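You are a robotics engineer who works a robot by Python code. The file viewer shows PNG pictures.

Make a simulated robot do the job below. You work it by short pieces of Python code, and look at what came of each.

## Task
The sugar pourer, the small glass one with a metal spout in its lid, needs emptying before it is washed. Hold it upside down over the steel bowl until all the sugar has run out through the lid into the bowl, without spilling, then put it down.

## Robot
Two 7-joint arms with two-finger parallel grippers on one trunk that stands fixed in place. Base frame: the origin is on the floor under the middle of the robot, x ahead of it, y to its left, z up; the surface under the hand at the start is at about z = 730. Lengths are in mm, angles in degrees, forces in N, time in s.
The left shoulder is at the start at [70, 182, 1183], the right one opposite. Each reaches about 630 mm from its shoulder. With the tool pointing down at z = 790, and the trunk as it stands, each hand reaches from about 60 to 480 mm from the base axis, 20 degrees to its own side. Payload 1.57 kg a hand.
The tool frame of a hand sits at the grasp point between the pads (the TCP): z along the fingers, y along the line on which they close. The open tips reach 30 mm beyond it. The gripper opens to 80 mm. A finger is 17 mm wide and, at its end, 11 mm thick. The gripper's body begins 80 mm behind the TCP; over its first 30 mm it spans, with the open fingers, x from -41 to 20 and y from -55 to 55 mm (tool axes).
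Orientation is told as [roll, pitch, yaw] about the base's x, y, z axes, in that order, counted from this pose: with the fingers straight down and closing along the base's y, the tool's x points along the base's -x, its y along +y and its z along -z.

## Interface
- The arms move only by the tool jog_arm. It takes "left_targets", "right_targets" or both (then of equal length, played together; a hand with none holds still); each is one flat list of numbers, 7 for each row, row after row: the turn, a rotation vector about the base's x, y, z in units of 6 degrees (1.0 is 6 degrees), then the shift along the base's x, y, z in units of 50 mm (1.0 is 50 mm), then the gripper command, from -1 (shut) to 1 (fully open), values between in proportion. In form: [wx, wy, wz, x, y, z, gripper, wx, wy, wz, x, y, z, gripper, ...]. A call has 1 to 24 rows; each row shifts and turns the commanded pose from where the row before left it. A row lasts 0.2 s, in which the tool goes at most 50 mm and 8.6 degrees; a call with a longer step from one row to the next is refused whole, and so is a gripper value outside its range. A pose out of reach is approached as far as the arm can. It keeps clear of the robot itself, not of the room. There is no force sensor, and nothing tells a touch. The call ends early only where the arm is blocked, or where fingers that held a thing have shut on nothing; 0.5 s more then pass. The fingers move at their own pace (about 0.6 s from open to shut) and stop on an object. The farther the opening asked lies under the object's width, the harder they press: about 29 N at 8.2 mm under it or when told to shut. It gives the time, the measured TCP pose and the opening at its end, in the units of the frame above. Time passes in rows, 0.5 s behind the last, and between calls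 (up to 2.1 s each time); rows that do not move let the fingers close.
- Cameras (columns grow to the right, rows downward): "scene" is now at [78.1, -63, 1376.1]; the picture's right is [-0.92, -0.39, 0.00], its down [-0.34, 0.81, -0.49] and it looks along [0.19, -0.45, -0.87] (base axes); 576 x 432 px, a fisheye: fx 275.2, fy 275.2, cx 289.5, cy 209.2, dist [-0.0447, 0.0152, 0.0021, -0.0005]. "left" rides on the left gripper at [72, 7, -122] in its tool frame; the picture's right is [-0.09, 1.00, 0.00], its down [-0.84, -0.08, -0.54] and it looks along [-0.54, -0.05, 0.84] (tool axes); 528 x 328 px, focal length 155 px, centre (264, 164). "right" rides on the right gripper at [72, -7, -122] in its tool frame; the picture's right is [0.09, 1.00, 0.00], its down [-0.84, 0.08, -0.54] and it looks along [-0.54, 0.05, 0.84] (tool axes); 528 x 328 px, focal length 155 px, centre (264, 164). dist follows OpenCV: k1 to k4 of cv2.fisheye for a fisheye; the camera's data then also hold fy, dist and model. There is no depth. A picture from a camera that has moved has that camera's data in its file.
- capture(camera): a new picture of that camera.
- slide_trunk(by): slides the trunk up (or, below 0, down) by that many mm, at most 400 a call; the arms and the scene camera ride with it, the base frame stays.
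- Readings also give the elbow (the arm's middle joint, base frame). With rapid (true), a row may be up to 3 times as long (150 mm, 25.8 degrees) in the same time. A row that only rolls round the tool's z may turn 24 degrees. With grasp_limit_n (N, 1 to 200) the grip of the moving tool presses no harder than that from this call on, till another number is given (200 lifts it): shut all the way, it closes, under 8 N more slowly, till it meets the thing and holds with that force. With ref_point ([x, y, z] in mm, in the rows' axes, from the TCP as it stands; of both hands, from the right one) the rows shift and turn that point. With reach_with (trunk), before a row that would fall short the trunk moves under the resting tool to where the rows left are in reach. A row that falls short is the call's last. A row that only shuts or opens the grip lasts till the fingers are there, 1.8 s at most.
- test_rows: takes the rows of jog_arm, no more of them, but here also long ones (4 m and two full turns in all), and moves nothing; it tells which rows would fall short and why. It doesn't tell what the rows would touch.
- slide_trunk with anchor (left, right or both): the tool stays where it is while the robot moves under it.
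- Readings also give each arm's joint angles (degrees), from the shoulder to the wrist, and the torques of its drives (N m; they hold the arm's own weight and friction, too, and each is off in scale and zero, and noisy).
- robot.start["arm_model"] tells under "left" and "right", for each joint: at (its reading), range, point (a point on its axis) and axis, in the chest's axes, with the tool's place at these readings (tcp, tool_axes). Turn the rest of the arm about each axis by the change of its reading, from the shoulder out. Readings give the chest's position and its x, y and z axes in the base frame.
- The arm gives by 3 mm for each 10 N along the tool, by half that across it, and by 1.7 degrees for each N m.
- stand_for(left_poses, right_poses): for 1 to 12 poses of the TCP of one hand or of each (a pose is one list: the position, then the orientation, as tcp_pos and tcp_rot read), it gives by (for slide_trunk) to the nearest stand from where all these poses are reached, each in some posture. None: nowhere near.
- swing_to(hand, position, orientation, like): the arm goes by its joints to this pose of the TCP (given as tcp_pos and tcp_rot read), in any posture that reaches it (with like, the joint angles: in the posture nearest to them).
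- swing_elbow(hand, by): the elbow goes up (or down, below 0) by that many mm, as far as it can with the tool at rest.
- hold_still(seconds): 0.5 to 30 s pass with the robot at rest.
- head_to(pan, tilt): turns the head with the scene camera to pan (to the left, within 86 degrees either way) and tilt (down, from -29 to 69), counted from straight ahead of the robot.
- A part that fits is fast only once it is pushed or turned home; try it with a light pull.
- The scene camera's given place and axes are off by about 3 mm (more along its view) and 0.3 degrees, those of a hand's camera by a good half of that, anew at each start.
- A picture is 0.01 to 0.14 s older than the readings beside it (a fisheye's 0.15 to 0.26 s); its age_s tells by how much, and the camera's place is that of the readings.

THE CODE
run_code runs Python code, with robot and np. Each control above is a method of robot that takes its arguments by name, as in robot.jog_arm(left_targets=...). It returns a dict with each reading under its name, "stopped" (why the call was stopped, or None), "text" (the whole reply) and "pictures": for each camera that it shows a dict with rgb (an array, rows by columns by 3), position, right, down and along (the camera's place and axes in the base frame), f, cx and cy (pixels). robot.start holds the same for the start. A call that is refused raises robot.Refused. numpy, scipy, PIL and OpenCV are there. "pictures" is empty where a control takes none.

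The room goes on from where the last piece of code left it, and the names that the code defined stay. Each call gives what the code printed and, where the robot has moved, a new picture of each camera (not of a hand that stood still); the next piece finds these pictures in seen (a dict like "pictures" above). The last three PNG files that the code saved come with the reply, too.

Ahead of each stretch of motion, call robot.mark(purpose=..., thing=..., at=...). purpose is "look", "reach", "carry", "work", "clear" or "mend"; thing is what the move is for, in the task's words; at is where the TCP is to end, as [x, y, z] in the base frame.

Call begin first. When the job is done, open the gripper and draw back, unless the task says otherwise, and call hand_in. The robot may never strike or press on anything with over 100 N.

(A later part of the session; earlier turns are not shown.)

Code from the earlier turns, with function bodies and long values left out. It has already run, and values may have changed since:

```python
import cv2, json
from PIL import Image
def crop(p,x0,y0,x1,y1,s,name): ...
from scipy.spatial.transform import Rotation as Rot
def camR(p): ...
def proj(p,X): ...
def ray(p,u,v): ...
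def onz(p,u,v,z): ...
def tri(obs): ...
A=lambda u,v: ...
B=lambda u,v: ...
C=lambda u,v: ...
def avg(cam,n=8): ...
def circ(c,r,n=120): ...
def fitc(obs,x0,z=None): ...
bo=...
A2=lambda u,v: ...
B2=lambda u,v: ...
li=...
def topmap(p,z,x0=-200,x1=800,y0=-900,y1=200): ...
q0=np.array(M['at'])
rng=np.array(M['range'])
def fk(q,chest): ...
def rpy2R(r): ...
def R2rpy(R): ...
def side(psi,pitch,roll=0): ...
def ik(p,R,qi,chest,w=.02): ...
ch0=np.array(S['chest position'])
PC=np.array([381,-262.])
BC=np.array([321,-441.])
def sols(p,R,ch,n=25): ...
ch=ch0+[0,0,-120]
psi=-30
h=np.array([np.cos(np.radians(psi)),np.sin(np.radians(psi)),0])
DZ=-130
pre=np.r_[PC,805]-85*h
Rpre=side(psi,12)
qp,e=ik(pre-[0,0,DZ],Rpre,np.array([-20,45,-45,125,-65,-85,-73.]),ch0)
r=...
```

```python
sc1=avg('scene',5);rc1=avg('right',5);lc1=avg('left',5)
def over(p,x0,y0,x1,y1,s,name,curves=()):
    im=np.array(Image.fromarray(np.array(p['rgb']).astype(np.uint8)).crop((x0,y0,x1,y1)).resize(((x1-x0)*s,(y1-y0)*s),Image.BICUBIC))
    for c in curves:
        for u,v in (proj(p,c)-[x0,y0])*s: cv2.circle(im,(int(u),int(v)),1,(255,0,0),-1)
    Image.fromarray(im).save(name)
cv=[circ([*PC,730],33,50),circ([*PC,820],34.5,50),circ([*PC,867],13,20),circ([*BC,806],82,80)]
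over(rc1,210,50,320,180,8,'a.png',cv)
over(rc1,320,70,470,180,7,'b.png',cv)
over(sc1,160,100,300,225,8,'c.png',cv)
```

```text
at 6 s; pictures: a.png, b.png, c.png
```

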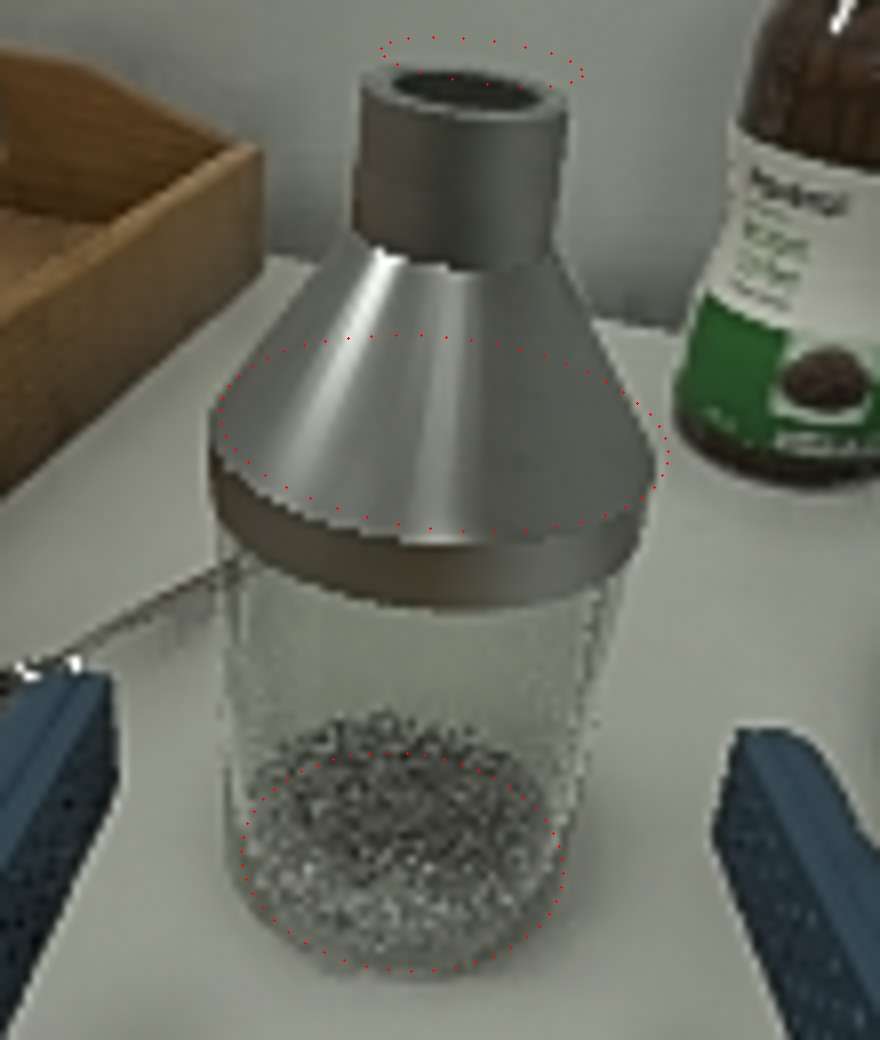

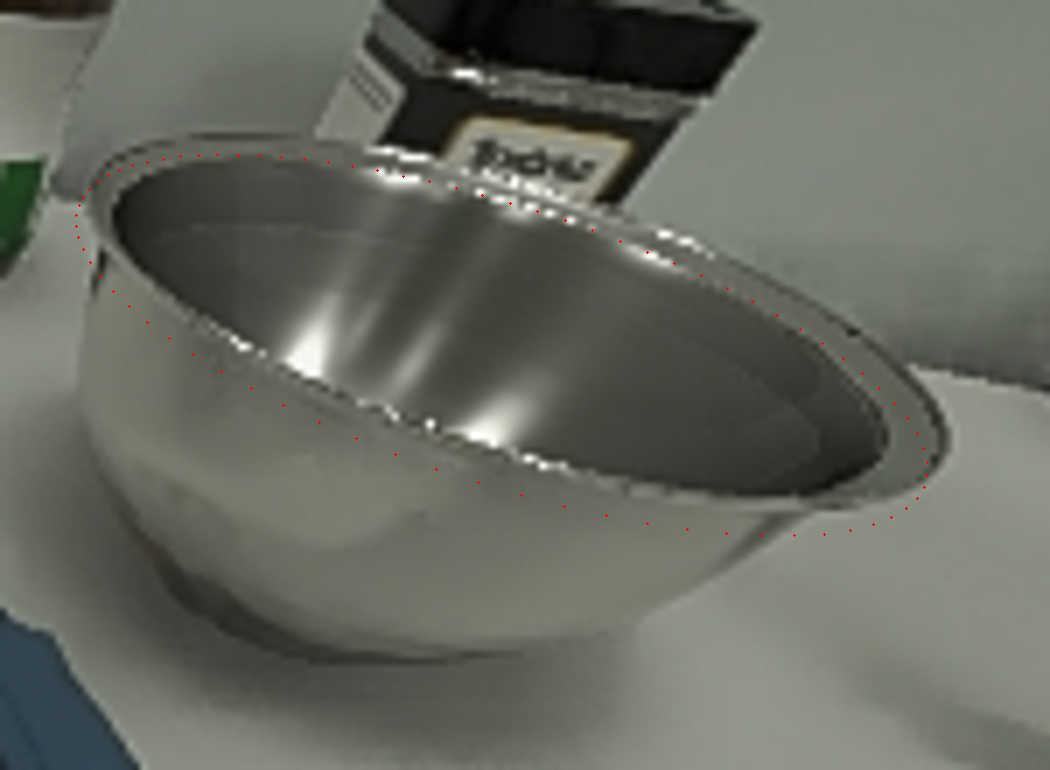

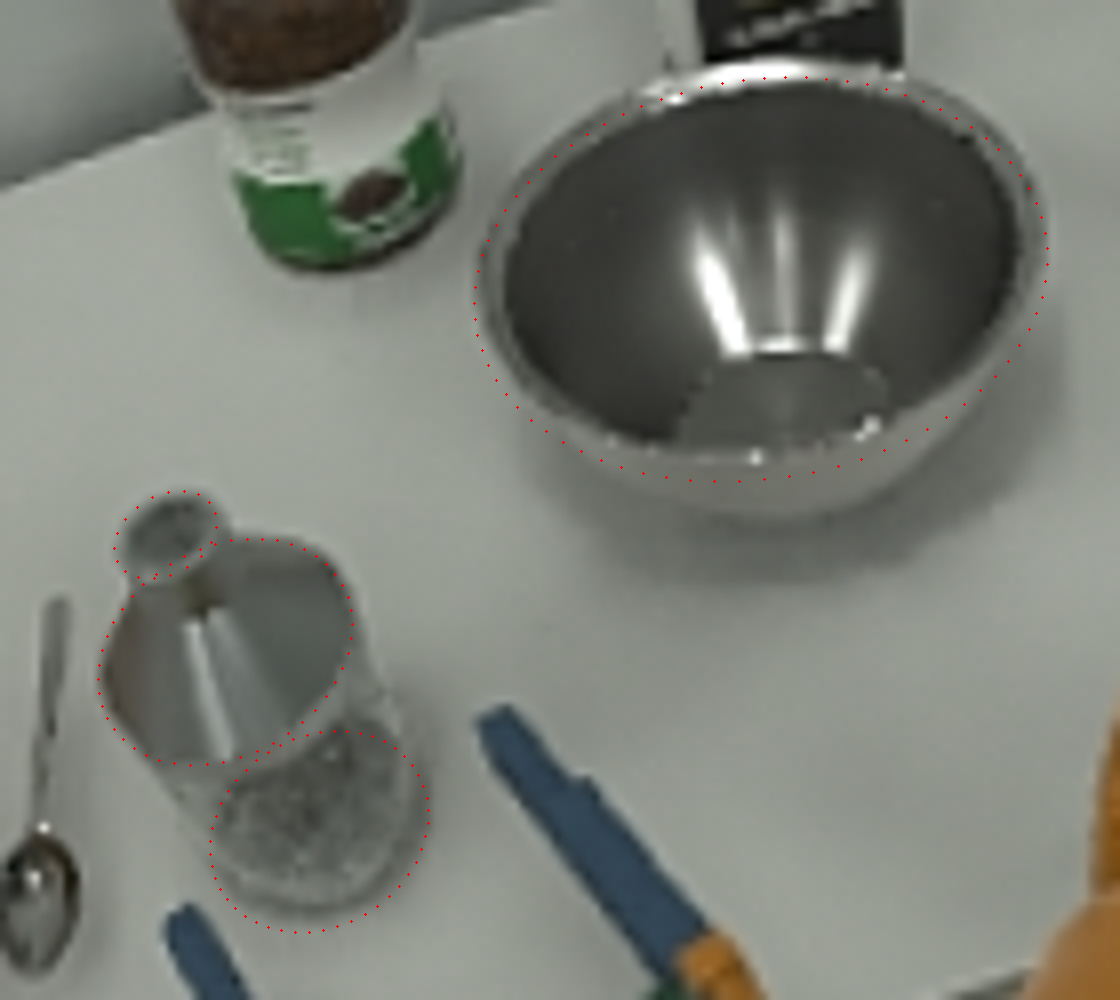

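```python
D=lambda u,v:(rc1,210+u/8,50+v/8)
E=lambda u,v:(rc1,320+u/7,70+v/7)
F=lambda u,v:(sc1,160+u/8,100+v/8)
print('spout',tri([D(465,91),F(170,537),B2(440,695),C(643,380)]))
print('spout hand only',tri([D(465,91),B2(440,695)]))
print('lid',fitc([D(*q) for q in [(210,430),(240,480),(330,525),(440,545),(560,540),(640,505),(657,470)]]+li[7:],[380,-261,820,33]))
print('lid lower',[onz(*D(*q),808) for q in [(213,500),(320,585),(450,610),(590,590),(643,530)]])
bo2=[E(*q) for q in [(88,195),(130,150),(240,133),(700,243),(860,330),(950,440),(880,505),(650,495),(400,422),(200,325)]]+[F(*q) for q in [(477,290),(550,145),(780,57),(950,95),(1048,240),(950,395),(755,465),(560,425)]]+bo[8:15]
print('bowl',fitc(bo2,[319,-440,800,75]))
tp=np.array(r['right_tcp_pos']);Rt=rpy2R(r['right_tcp_rot'])
tips=np.array([tp+Rt@[x,y,30] for x in(-7,7) for y in(-40,40)])
print((proj(rc1,tips)-[210,50])*8); print((proj(sc1,tips)-[160,100])*8)
# width of the glass
for a,b in [((218,560),(622,600)),((228,800),(585,780))]:
    da,db=ray(*D(*a)),ray(*D(*b)); aa,ab=np.arctan2(da[1],da[0]),np.arctan2(db[1],db[0])
    dist=np.linalg.norm(PC-rc1['position'][:2]);m=(aa+ab)/2
    print('radius',dist*np.sin((aa-ab)/2),rc1['position'][:2]+dist*np.array([np.cos(m),np.sin(m)]))
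print('hole',np.linalg.norm(onz(*D(390,84),863)-onz(*D(540,98),863)))
crop(lc1,100,0,240,150,6,'a.png')
```

```text
spout (array([ 381.7 , -261.37,  864.11]), [array([ 1.04, -0.59]), array([-0.57,  0.75]), array([-0.02, -0.45]), array([-0.13,  0.42])])
spout hand only (array([ 383.57, -261.22,  863.22]), [array([-0.08, -0.05]), array([-0.02, -0.02])])
lid (array([ 381.6 , -260.85,  817.84,   34.74]), array([ 0.15,  0.28,  0.13, -0.17,  0.12,  0.08, -0.22,  0.01, -0.91, -0.74, -0.57, -0.93,  0.03,  1.49,  0.06,  2.02, -0.22,  0.79, -1.38]))
lid lower [array([ 391.05, -227.18,  808.  ]), array([ 362.53, -231.97,  808.  ]), array([ 350.04, -246.37,  808.  ]), array([ 347.46, -268.81,  808.  ]), array([ 359.88, -287.58,  808.  ])]
bowl (array([ 320.84, -440.99,  811.71,   81.44]), array([ 0.3 , -0.43,  0.53,  1.1 ,  0.17, -0.7 ,  0.74,  1.66,  1.2 ,  1.37, -1.21,  0.8 ,  4.08,  2.56,  0.51, -1.06, -0.07, -0.43, -1.31, -3.07, -1.87,
        0.13, -0.07, -2.65, -2.29]))
[[127.13 767.32]
 [707.2  814.97]
 [122.7  670.22]
 [729.46 722.4 ]]
[[213.76 946.77]
 [483.04 775.54]
 [190.99 911.92]
 [465.68 738.06]]
radius 33.98904080476991 [ 381.89 -260.55]
radius 34.12860537027187 [ 381.65 -260.94]
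hole 19.93965680741356
at 6 s; pictures: a.png
```

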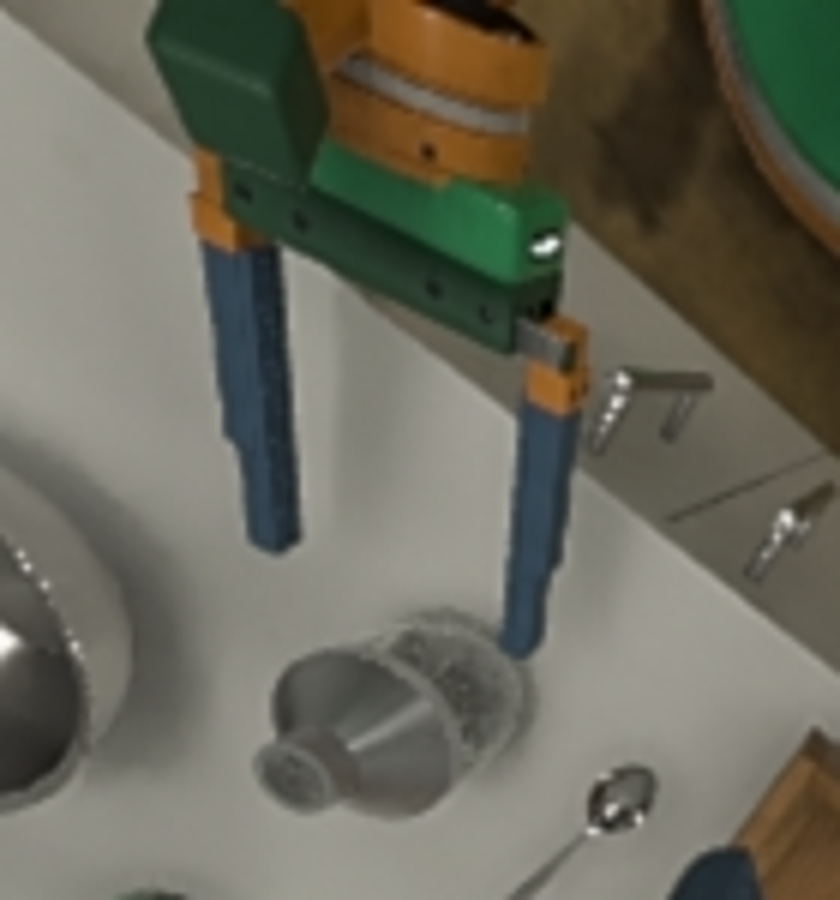

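```python
PC=np.array([381.6,-261.]);BC=np.array([321,-441.])
def pose(r): return np.array(r['right_tcp_pos']),rpy2R(r['right_tcp_rot'])
def rows(p,R,poses,g):
    out=[]
    for i,(p1,R1) in enumerate(poses):
        out+=list(np.degrees(Rot.from_matrix(R1@R.T).as_rotvec())/6)+list((p1-p)/50)+[g if np.isscalar(g) else g[i]]
        p,R=p1,R1
    return [float(x) for x in out]
def show(r): print({k:r[k] for k in r if k.startswith('right') or k in('stopped','time_s','chest position')})
sm=lambda s:(lambda x:x*x*(3-2*x))(np.clip(s,0,1))
p,R=pose(r);pg=np.r_[PC,780]
ps=[]
for s in np.linspace(0,1,9)[1:]:
    a=sm(s);b=sm(s*1.25)
    ps.append((np.r_[p[:2]+(pg-p)[:2]*a,p[2]+(pg[2]-p[2])*b],side(psi,12-7*b)))
rw=rows(p,R,ps,1)
print(robot.test_rows(right_targets=rw)['text'])
robot.mark(purpose="reach",thing="sugar pourer",at=[float(x) for x in pg])
r=robot.jog_arm(right_targets=rw);show(r)
```

```text
every row is in reach
{'stopped': None, 'time_s': 8.3, 'right_tcp_pos': [380.5, -262.1, 778.8], 'right_tcp_rot': [0.0, 84.6, 150.0], 'right_finger_gap': 80.3, 'right_joint angles': [-6.8, 34.4, -44.6, 107.1, -68.6, -76.7, -78.3], 'right_joint torques': [2.54, 1.55, 1.74, 2.7, -0.83, -0.08, -0.07], 'right_elbow': [63.5, -293.8, 862.2], "right joints allow a turn about the tool's z of": [250.0, -100.0], 'chest position': [2.9, -1.9, 1053.3]}
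at 8 s; pictures: scene, right
```

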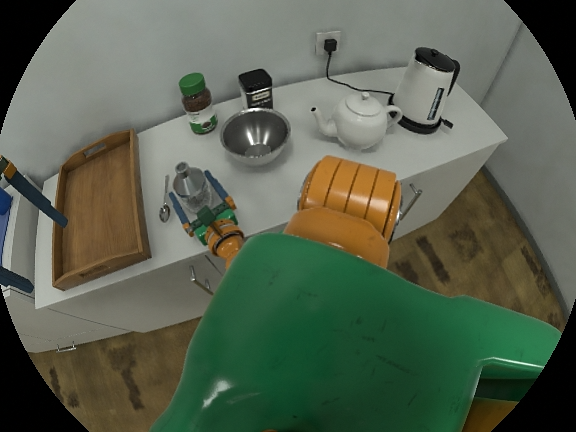

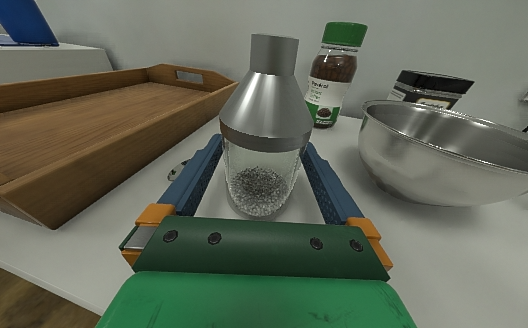

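```python
r=robot.jog_arm(right_targets=[0,0,0,0,0,0,-1]);show(r)
pG,RG=pose(r);rG=r
rc2=avg('right',4)
cv=[circ([*PC,730],34,50),circ([*PC,818],34.7,50),circ([*PC,863.5],13.5,20),circ([*BC,812],81.5,80)]
over(rc2,190,20,340,230,5,'a.png',cv)
```

```text
{'stopped': None, 'time_s': 9.4, 'right_tcp_pos': [380.6, -261.7, 779.1], 'right_tcp_rot': [2.9, 85.0, 152.7], 'right_finger_gap': 67.3, 'right_joint angles': [-6.7, 34.2, -44.7, 106.7, -68.9, -76.7, -78.4], 'right_joint torques': [1.82, 0.84, 1.33, 2.58, -0.64, -0.02, 0.11], 'right_elbow': [60.7, -292.0, 864.4], "right joints allow a turn about the tool's z of": [250.0, -100.0], 'chest position': [2.3, -1.6, 1053.3]}
at 9 s; pictures: scene, right, a.png
```

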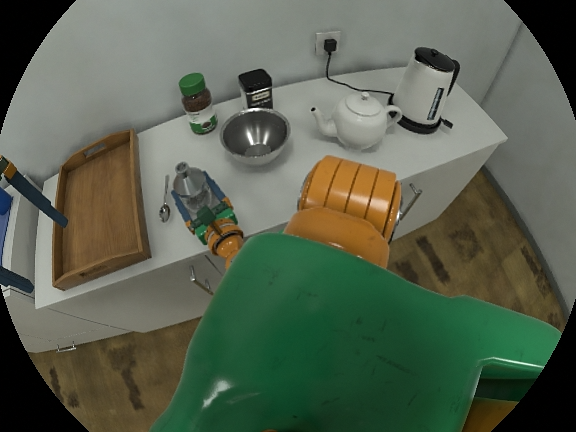

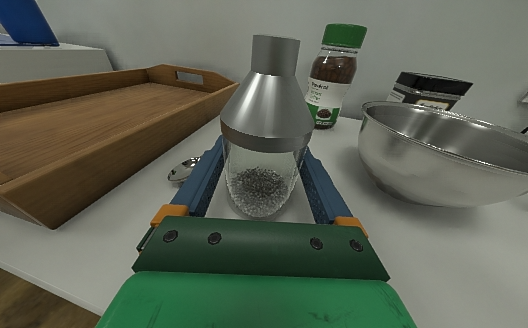

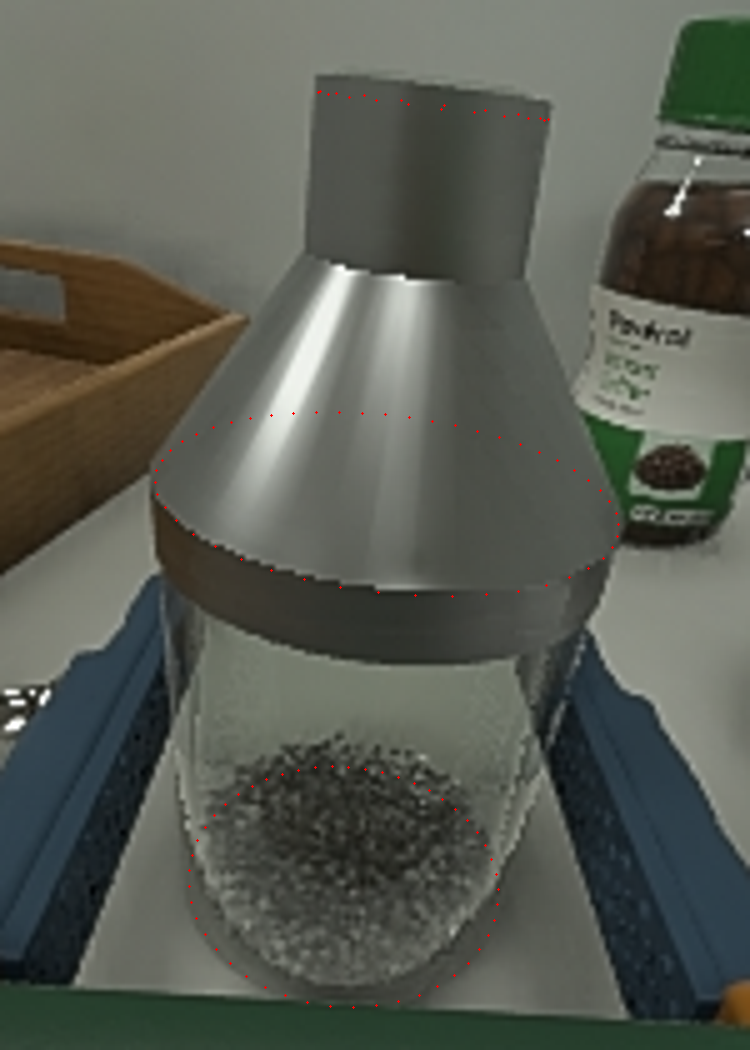

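```python
from scipy.interpolate import PchipInterpolator as PI
tipT=RG.T@(np.r_[PC,865.5]-pG)
def box(x,y,z,st=4):
    g=np.meshgrid(*[np.linspace(a,b,max(2,int((b-a)/st)+1)) for a,b in(x,y,z)]);return np.stack([a.ravel() for a in g],1)
obj=np.vstack([circ([*PC,z],np.interp(z,[730,818,846,866],[35,35,14,14]),36) for z in np.arange(730,867,4)])
objT=(obj-pG)@RG
handT=np.vstack([box((-9,9),(33,51),(-80,30)),box((-9,9),(-51,-33),(-80,30)),box((-41,20),(-56,56),(-110,-78),6),box((-46,46),(-50,50),(-160,-110),8),box((55,112),(-30,18),(-165,-106),6)])
from scipy.spatial import cKDTree
bowl=cKDTree(np.vstack([circ([*BC,z],rr,200) for z,rr in[(812,82),(812,75),(800,75),(785,72),(770,67),(755,59),(740,46)]]))
def clear(p,R): return round(bowl.query(objT@R.T+p)[0].min()),round(bowl.query(handT@R.T+p)[0].min()),round((np.vstack([objT,handT])@R.T+p)[:,2].min()-730)
def Rtilt(th,dpsi): return Rot.from_euler('z',dpsi,degrees=True).as_matrix()@Rot.from_rotvec(h*np.radians(th)).as_matrix()@RG
DP=-12
lft=np.array([-np.sin(np.radians(psi+DP)),np.cos(np.radians(psi+DP))])
tz=PI([60,75,90,105,120,135,150,180],[916,900,880,857,834,821,817,817])
to=PI([60,90,120,150,180],[24,15,13,8,0])
def pour(th):
    R=Rtilt(th,DP);return np.r_[BC+lft*to(th),tz(th)]-R@tipT,R
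def carry(s):
    p1,_=pour(60)
    a=sm((s-.18)/.82);b=sm(s/.72)
    return np.r_[pG[:2]+(p1-pG)[:2]*a,pG[2]+(p1[2]-pG[2])*b],Rtilt(60*sm((s-.2)/.8),DP*a)
cp=[carry(s) for s in np.linspace(0,1,17)[1:]]
for p,R in cp: print(p,clear(p,R))
for th in range(60,181,10): print(th,pour(th)[0],clear(*pour(th)))
t=robot.test_rows(right_targets=rows(pG,RG,cp+[pour(th) for th in range(75,181,15)],-1));print(t['text'])
print(np.linalg.norm(np.array(rows(pG,RG,cp,-1)).reshape(-1,7)[:,:3],axis=1)*6)
```

```text
[ 380.6  -261.7   781.08] (73, 58, 2)
[ 380.6  -261.7   786.52] (73, 56, 7)
[ 380.6  -261.73  794.69] (73, 53, 16)
[ 380.72 -263.88  804.88] (71, 50, 25)
[ 381.   -269.1   816.35] (66, 46, 35)
[ 381.42 -276.82  828.37] (60, 40, 45)
[ 381.95 -286.48  840.21] (54, 34, 55)
[ 382.55 -297.5   851.16] (49, 29, 64)
[ 383.2  -309.34  860.47] (44, 26, 72)
[ 383.86 -321.43  867.42] (41, 23, 78)
[ 384.5  -333.2   871.29] (37, 21, 80)
[ 385.09 -344.09  871.84] (33, 17, 78)
[ 385.61 -353.54  871.84] (30, 14, 77)
[ 386.01 -360.99  871.84] (28, 12, 77)
[ 386.28 -365.87  871.84] (27, 11, 77)
[ 386.37 -367.62  871.84] (26, 11, 77)
60 [ 386.37 -367.62  871.84] (26, 11, 77)
70 [ 388.11 -365.69  875.15] (32, 15, 81)
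80 [ 388.73 -365.01  877.67] (34, 17, 87)
90 [ 388.47 -365.3   878.89] (33, 19, 93)
100 [ 387.19 -366.72  878.7 ] (28, 22, 89)
110 [ 384.36 -369.86  877.37] (21, 17, 81)
120 [ 379.75 -374.98  876.24] (16, 15, 69)
130 [ 373.23 -382.22  878.74] (16, 16, 55)
140 [ 365.03 -391.32  884.53] (22, 16, 47)
150 [ 355.52 -401.89  891.27] (31, 17, 44)
160 [ 344.91 -413.67  897.81] (43, 17, 44)
170 [ 333.41 -426.45  901.9 ] (53, 17, 45)
180 [ 321.36 -439.83  903.4 ] (61, 17, 47)
every row is in reach
[0.   0.   0.   0.72 2.62 4.22 5.48 6.38 6.94 7.15 7.01 6.52 5.68 4.49 2.95 1.06]
at 9 s; pictures: scene
```

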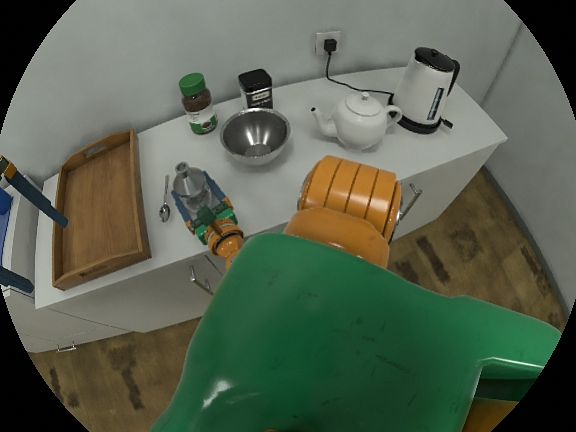

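```python
tz=PI([60,75,90,105,120,135,150,180],[922,902,880,857,835,822,817,817])
cp=[carry(s) for s in np.linspace(0,1,17)[1:]]
robot.mark(purpose="carry",thing="sugar pourer",at=[float(x) for x in cp[-1][0]])
r=robot.jog_arm(right_targets=rows(pG,RG,cp,-1));show(r)
p,R=pose(r);print(p-cp[-1][0],np.degrees(Rot.from_matrix(R@cp[-1][1].T).as_rotvec()),'tip',p+R@tipT)
ringsT=[(c-pG)@RG for c in [circ([*PC,730],34,40),circ([*PC,818.5],34.7,40),circ([*PC,865.5],13.5,20)]]
def look(r,n=3):
    p,R=pose(r);cv=[c@R.T+p for c in ringsT]+[circ([*BC,812],81.5,80)]
    a=avg('right',n);b=avg('scene',n)
    over(a,130,0,430,230,4,'a.png',cv);over(b,160,70,320,220,6,'b.png',cv);return a,b
_=look(r)
```

```text
{'stopped': None, 'time_s': 12.9, 'right_tcp_pos': [388.5, -366.0, 876.8], 'right_tcp_rot': [-87.2, 29.8, 53.6], 'right_finger_gap': 67.3, 'right_joint angles': [-18.1, 45.1, -11.6, 126.2, -50.1, -70.1, -33.1], 'right_joint torques': [2.56, 3.03, 3.06, 3.46, -1.43, 0.01, -0.08], 'right_elbow': [41.7, -331.7, 894.2], "right joints allow a turn about the tool's z of": [200.0, -160.0], 'chest position': [2.7, -1.6, 1051.3]}
[ 2.13  1.62 -1.04] [ 0.1  -0.39 -0.03] tip [ 338.86 -421.59  920.53]
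at 13 s; pictures: scene, right, a.png, b.png
```

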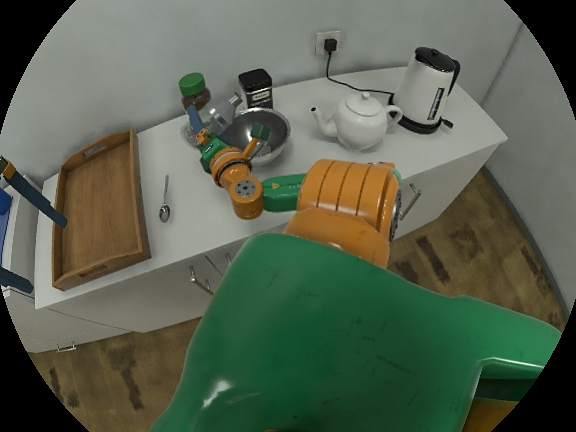

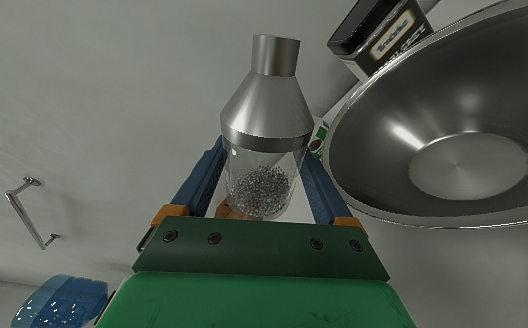

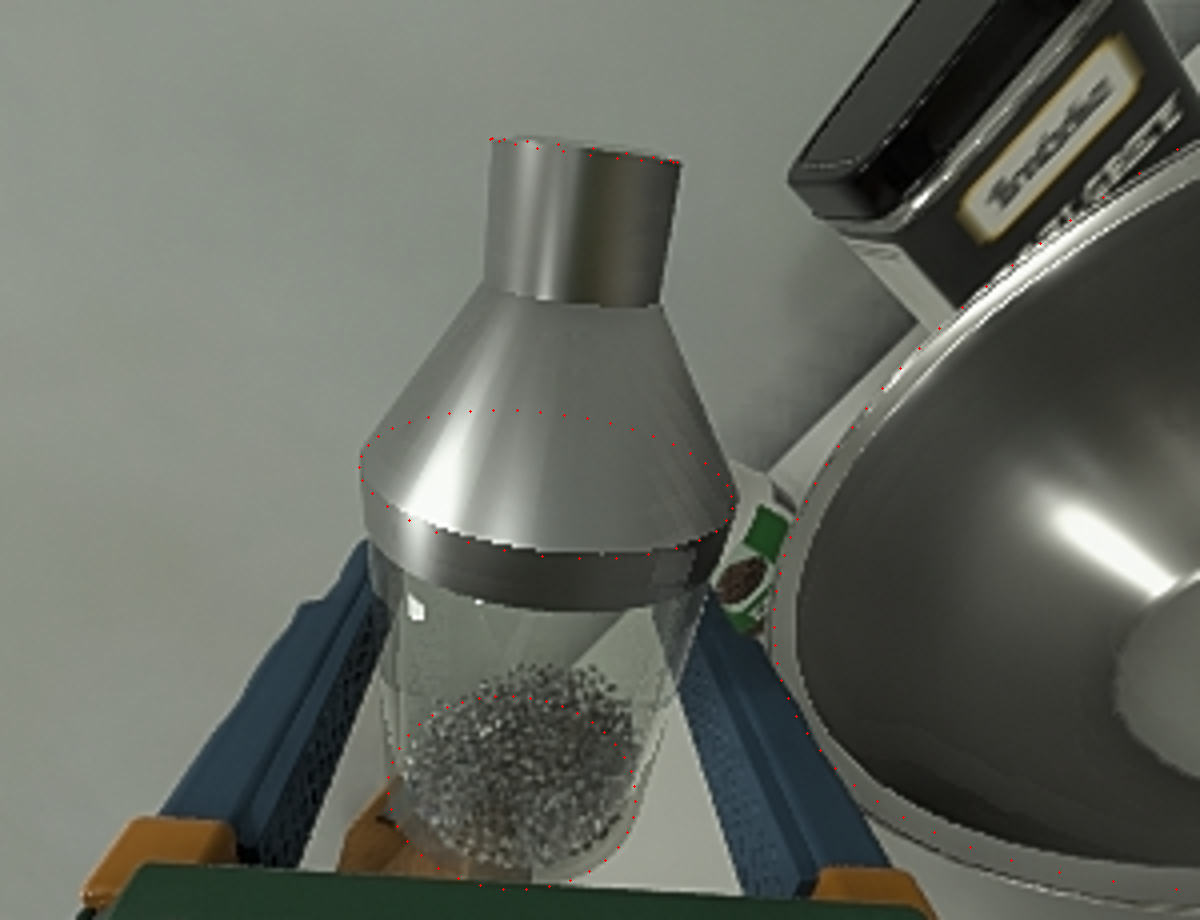

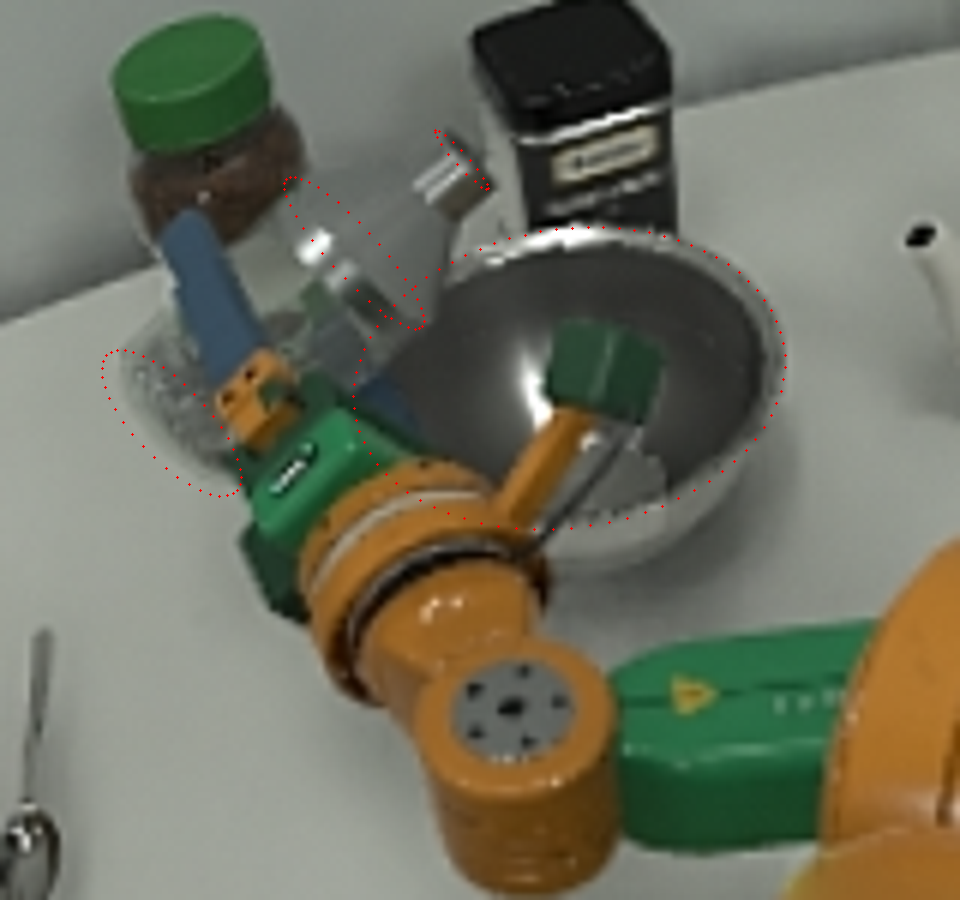

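```python
print('bowl bottom',onz(_[0],457.5,165.5,733))
ths=PI([0,1,3,8,14,21,24],[60,63,76,109,137,171,180])(np.arange(1,25))
pp=[pour(th) for th in ths]
rw=rows(*cp[-1],pp,-1)
t=robot.test_rows(right_targets=rw);print(t['text'])
assert 'every row is in reach' in t['text']
robot.mark(purpose="work",thing="sugar pourer",at=[float(x) for x in pp[-1][0]])
r=robot.jog_arm(right_targets=rw);show(r)
p,R=pose(r);print(p-pp[-1][0],np.degrees(Rot.from_matrix(R@pp[-1][1].T).as_rotvec()),'tip',p+R@tipT)
a=robot.capture(camera='right')['pictures']['right']
crop(a,130,0,430,230,4,'a.png')
```

```text
bowl bottom [ 319.75 -435.77  733.  ]
every row is in reach
{'stopped': None, 'time_s': 18.6, 'right_tcp_pos': [321.5, -440.3, 901.9], 'right_tcp_rot': [-178.9, -84.9, 136.9], 'right_finger_gap': 67.3, 'right_joint angles': [-35.9, 17.9, 26.1, 127.9, -57.8, -33.6, 82.7], 'right_joint torques': [1.46, 2.49, 2.21, 3.75, -0.88, 0.23, 0.0], 'right_elbow': [-34.4, -260.0, 875.8], "right joints allow a turn about the tool's z of": [190.0, -300.0], 'chest position': [2.2, -2.6, 1052.8]}
[ 0.14 -0.47 -1.5 ] [ 0.04 -0.18 -0.19] tip [ 321.41 -441.4   815.5 ]
at 19 s; pictures: scene, right, a.png
```

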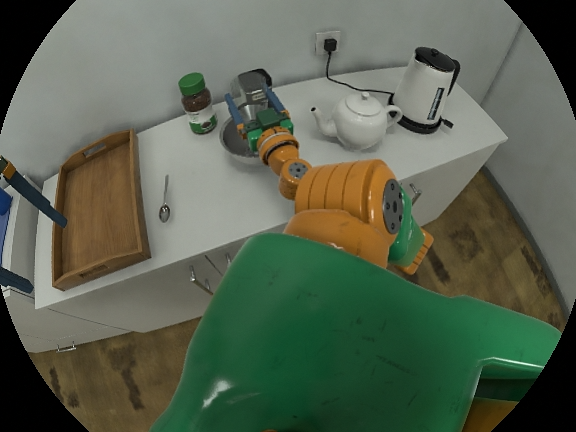

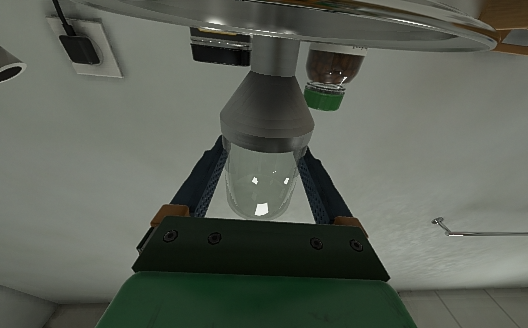

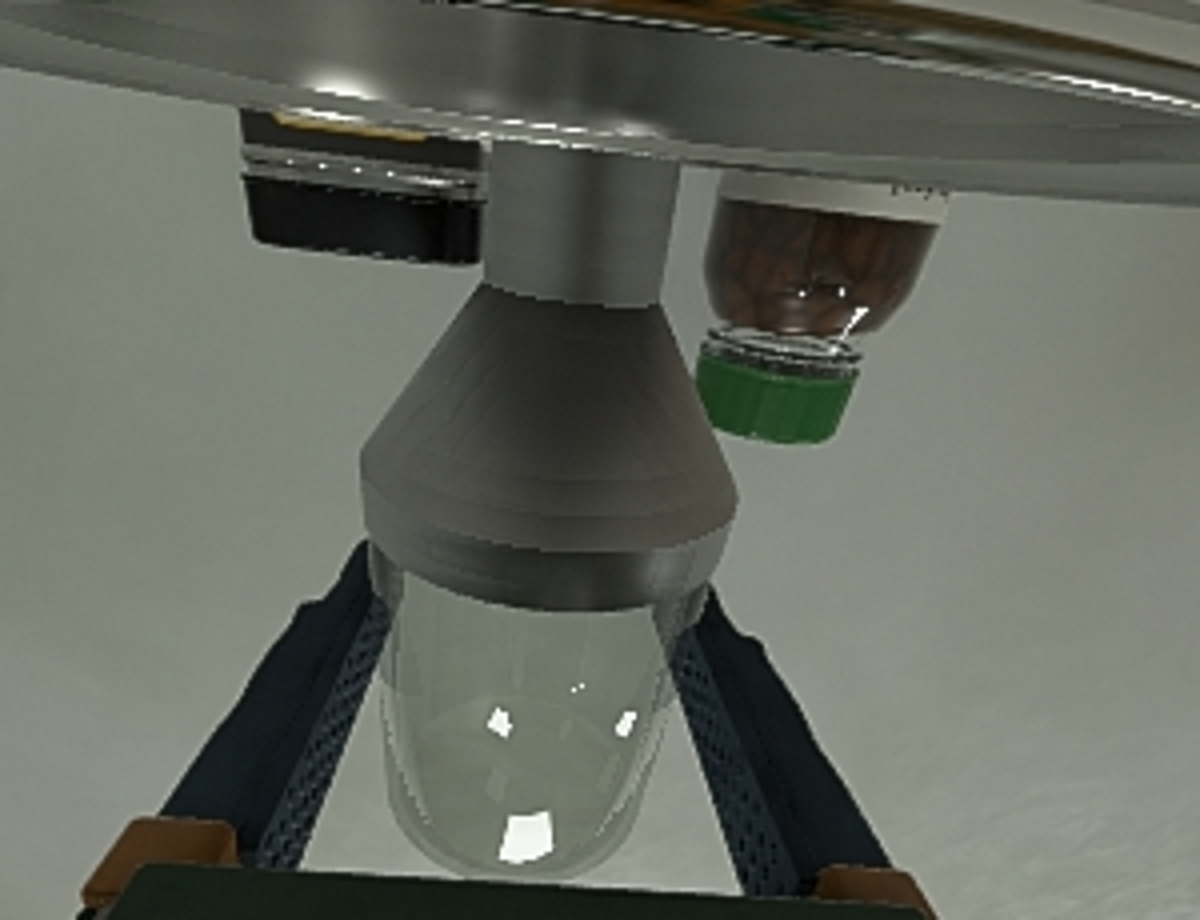

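```python
l3=avg('left',8);s3=avg('scene',8)
crop(l3,0,30,150,160,7,'a.png');crop(s3,210,60,310,175,9,'b.png');crop(lc1,0,30,150,160,7,'c.png')
```

```text
at 19 s; pictures: a.png, b.png, c.png
```

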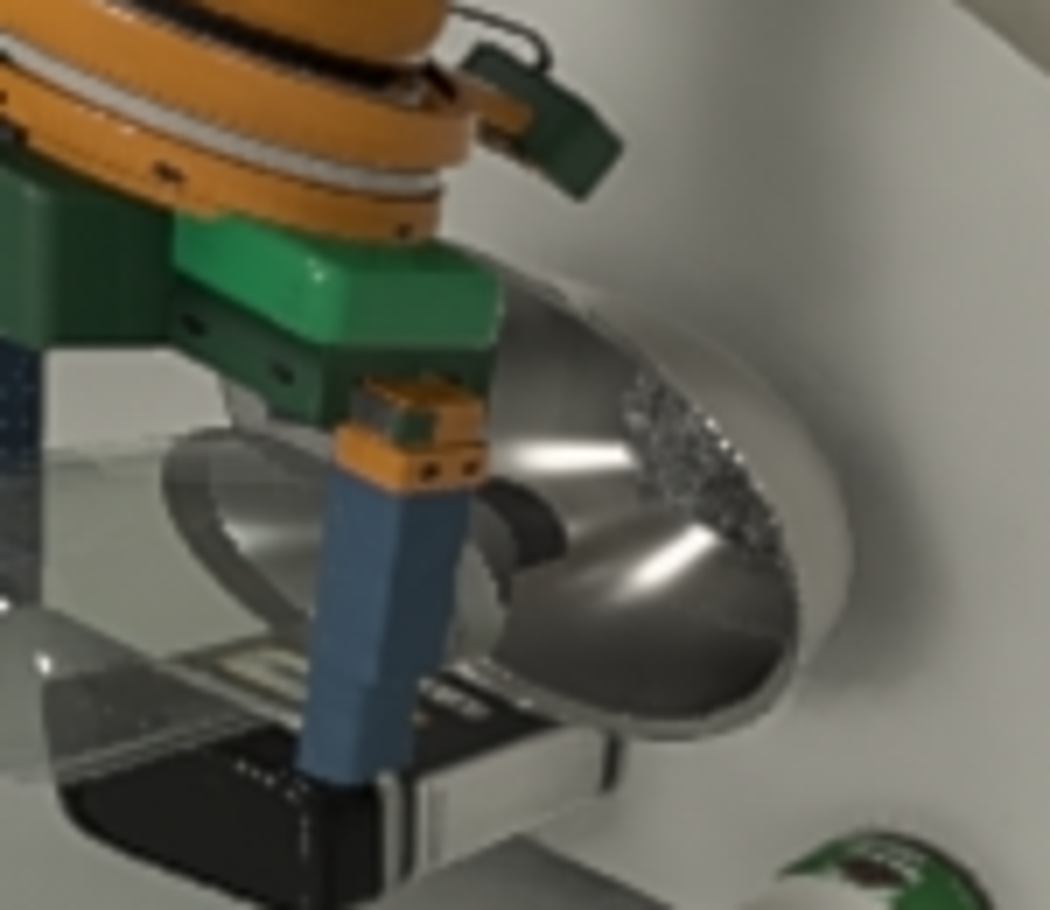

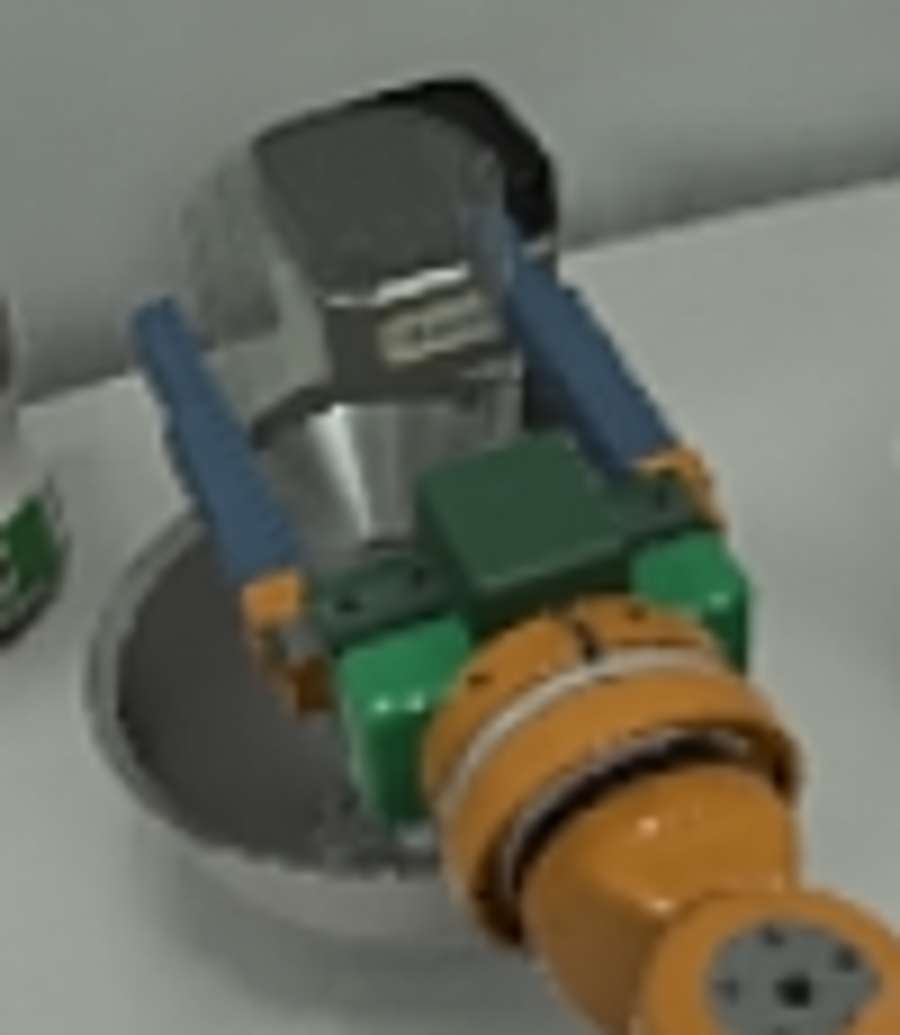

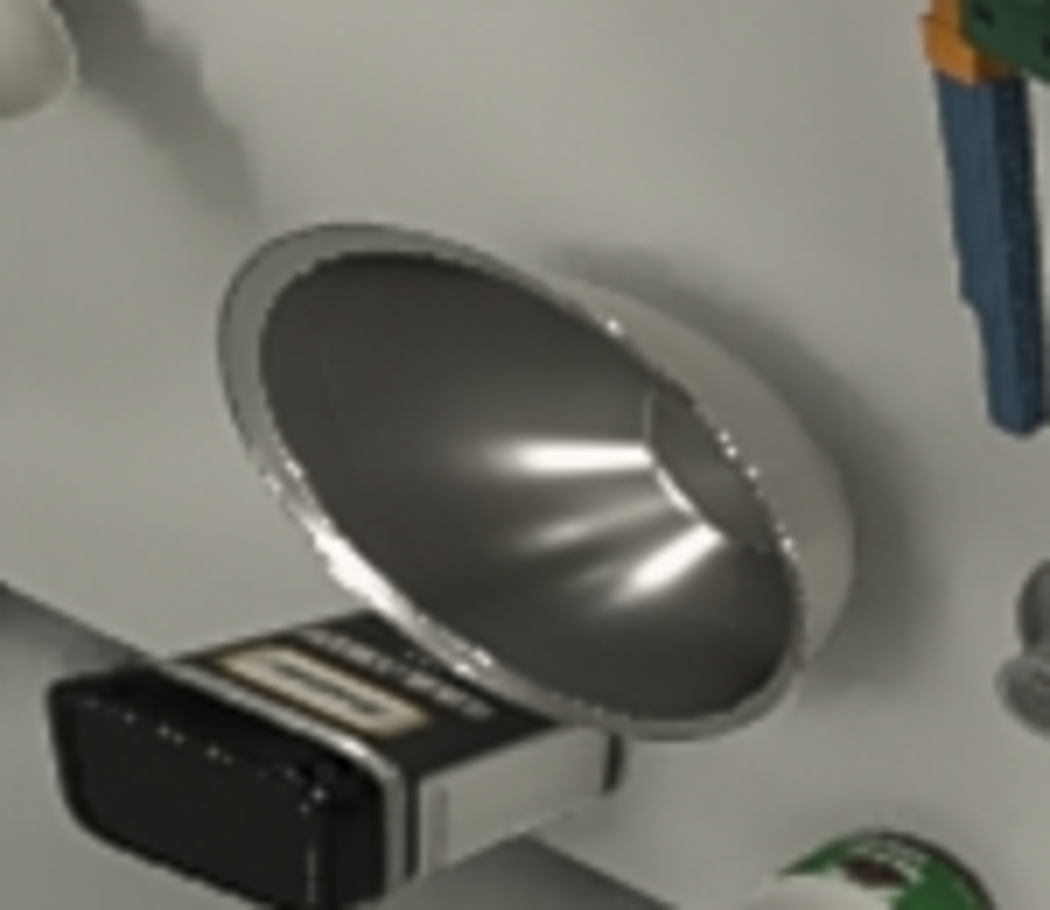

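```python
r=robot.hold_still(seconds=2);show(r)
l4=avg('left',8);s4=avg('scene',8)
crop(l4,0,30,150,160,7,'a.png')
p,R=pose(r)
over(s4,230,90,280,140,16,'b.png',[((circ([*PC,z],rr,30)-pG)@RG)@R.T+p for z,rr in[(846,10),(818,32)]])
d=np.abs(l4['rgb']-l3['rgb']).mean(2);print(d[80:112,88:112].mean(),d[80:112,88:112].max(),d[80:112,125:150].mean())
```

```text
{'stopped': None, 'time_s': 20.6, 'right_tcp_pos': [321.5, -440.3, 901.7], 'right_tcp_rot': [-178.3, -84.9, 136.3], 'right_finger_gap': 67.3, 'right_joint angles': [-35.9, 17.9, 26.1, 127.9, -57.8, -33.7, 82.7], 'right_joint torques': [1.13, 2.86, 2.5, 3.99, -0.83, 0.2, -0.03], 'right_elbow': [-34.4, -260.0, 875.8], 'chest position': [2.2, -2.6, 1052.8]}
6.014973958333333 81.04166666666667 3.52859375
at 21 s; pictures: scene, a.png, b.png
```

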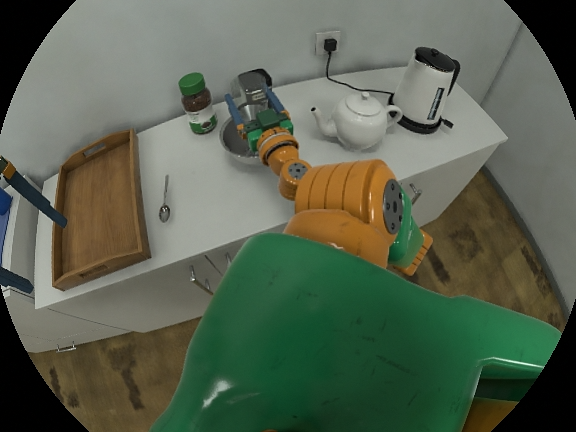

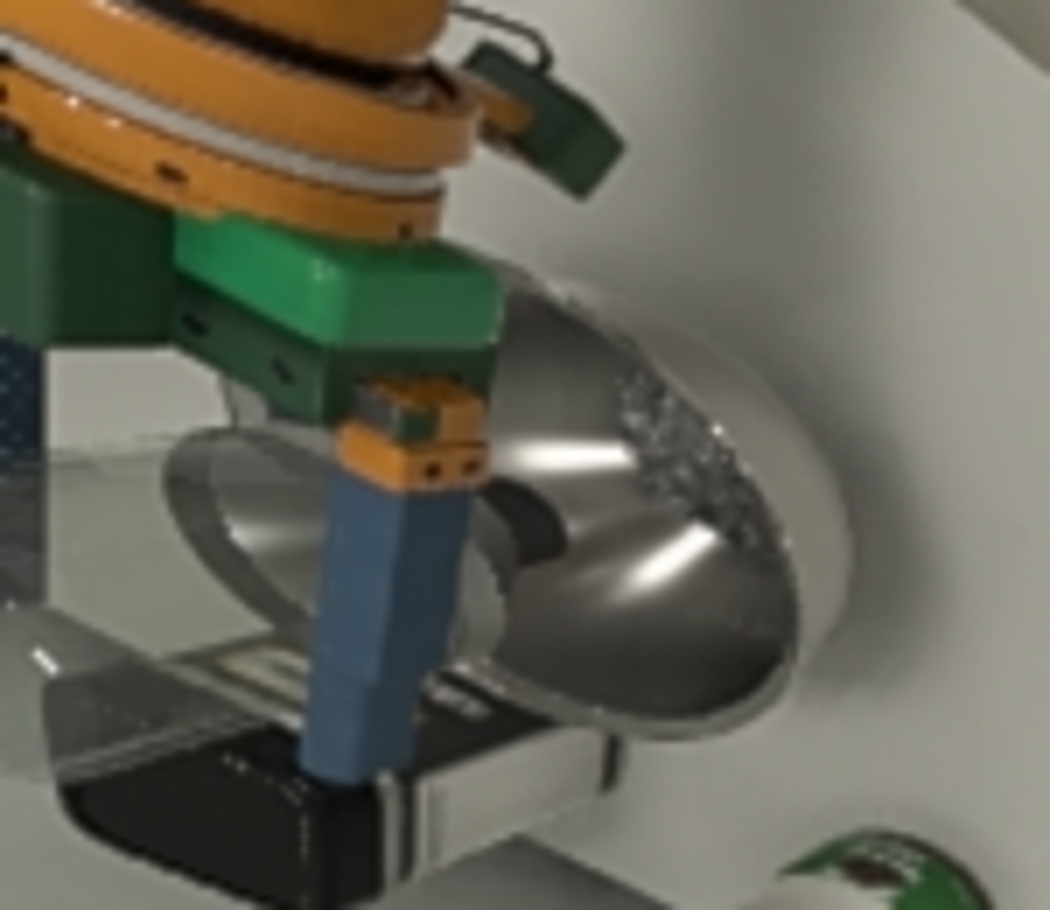

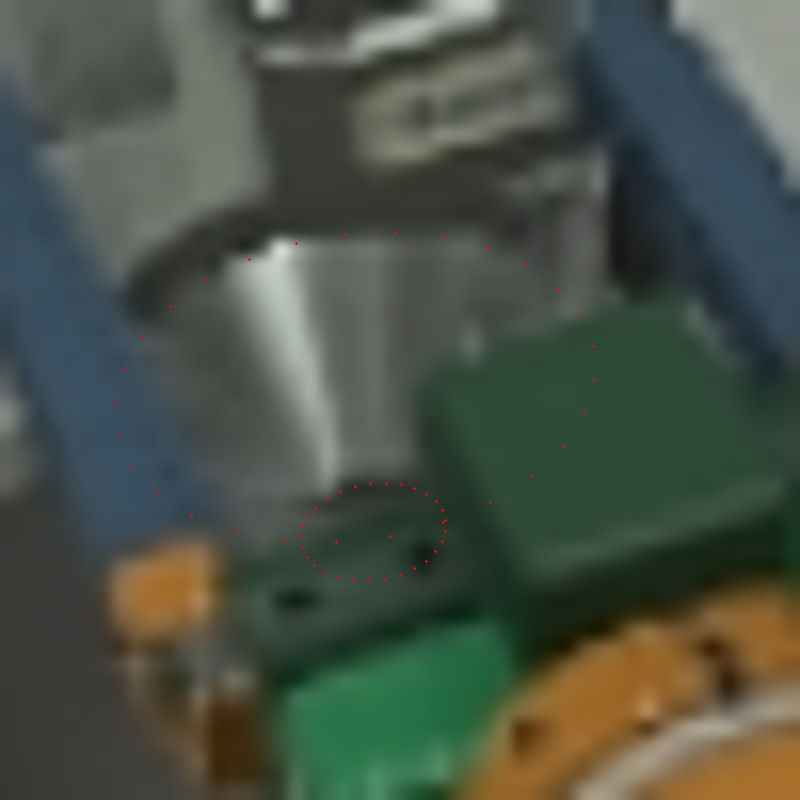

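```python
w=np.r_[.3,.65,np.ones(13),.65,.3];ths=180-120*np.cumsum(w)/w.sum()
bp=[pour(max(th,60)) for th in ths]
rw=rows(*pp[-1],bp,-1)
t=robot.test_rows(right_targets=rw);assert 'every row is in reach' in t['text']
robot.mark(purpose="carry",thing="sugar pourer",at=[float(x) for x in pG])
r=robot.jog_arm(right_targets=rw);show(r)
p,R=pose(r);print(p-bp[-1][0],np.degrees(Rot.from_matrix(R@bp[-1][1].T).as_rotvec()))
a5,b5=look(r,4)
crop(a5,320,60,528,260,5,'b.png');crop(a5,215,130,315,230,9,'c.png')
```

```text
{'stopped': None, 'time_s': 24.6, 'right_tcp_pos': [387.4, -367.8, 877.1], 'right_tcp_rot': [-87.2, 30.1, 53.9], 'right_finger_gap': 67.3, 'right_joint angles': [-18.9, 45.7, -11.0, 126.6, -49.8, -70.0, -33.1], 'right_joint torques': [2.43, 3.54, 2.79, 2.95, -1.4, 0.18, -0.03], 'right_elbow': [39.7, -339.0, 897.3], "right joints allow a turn about the tool's z of": [200.0, -160.0], 'chest position': [2.7, -2.5, 1052.6]}
[ 1.03 -0.18 -0.74] [-0.14 -0.21  0.27]
at 25 s; pictures: scene, right, a.png, b.png, c.png
```

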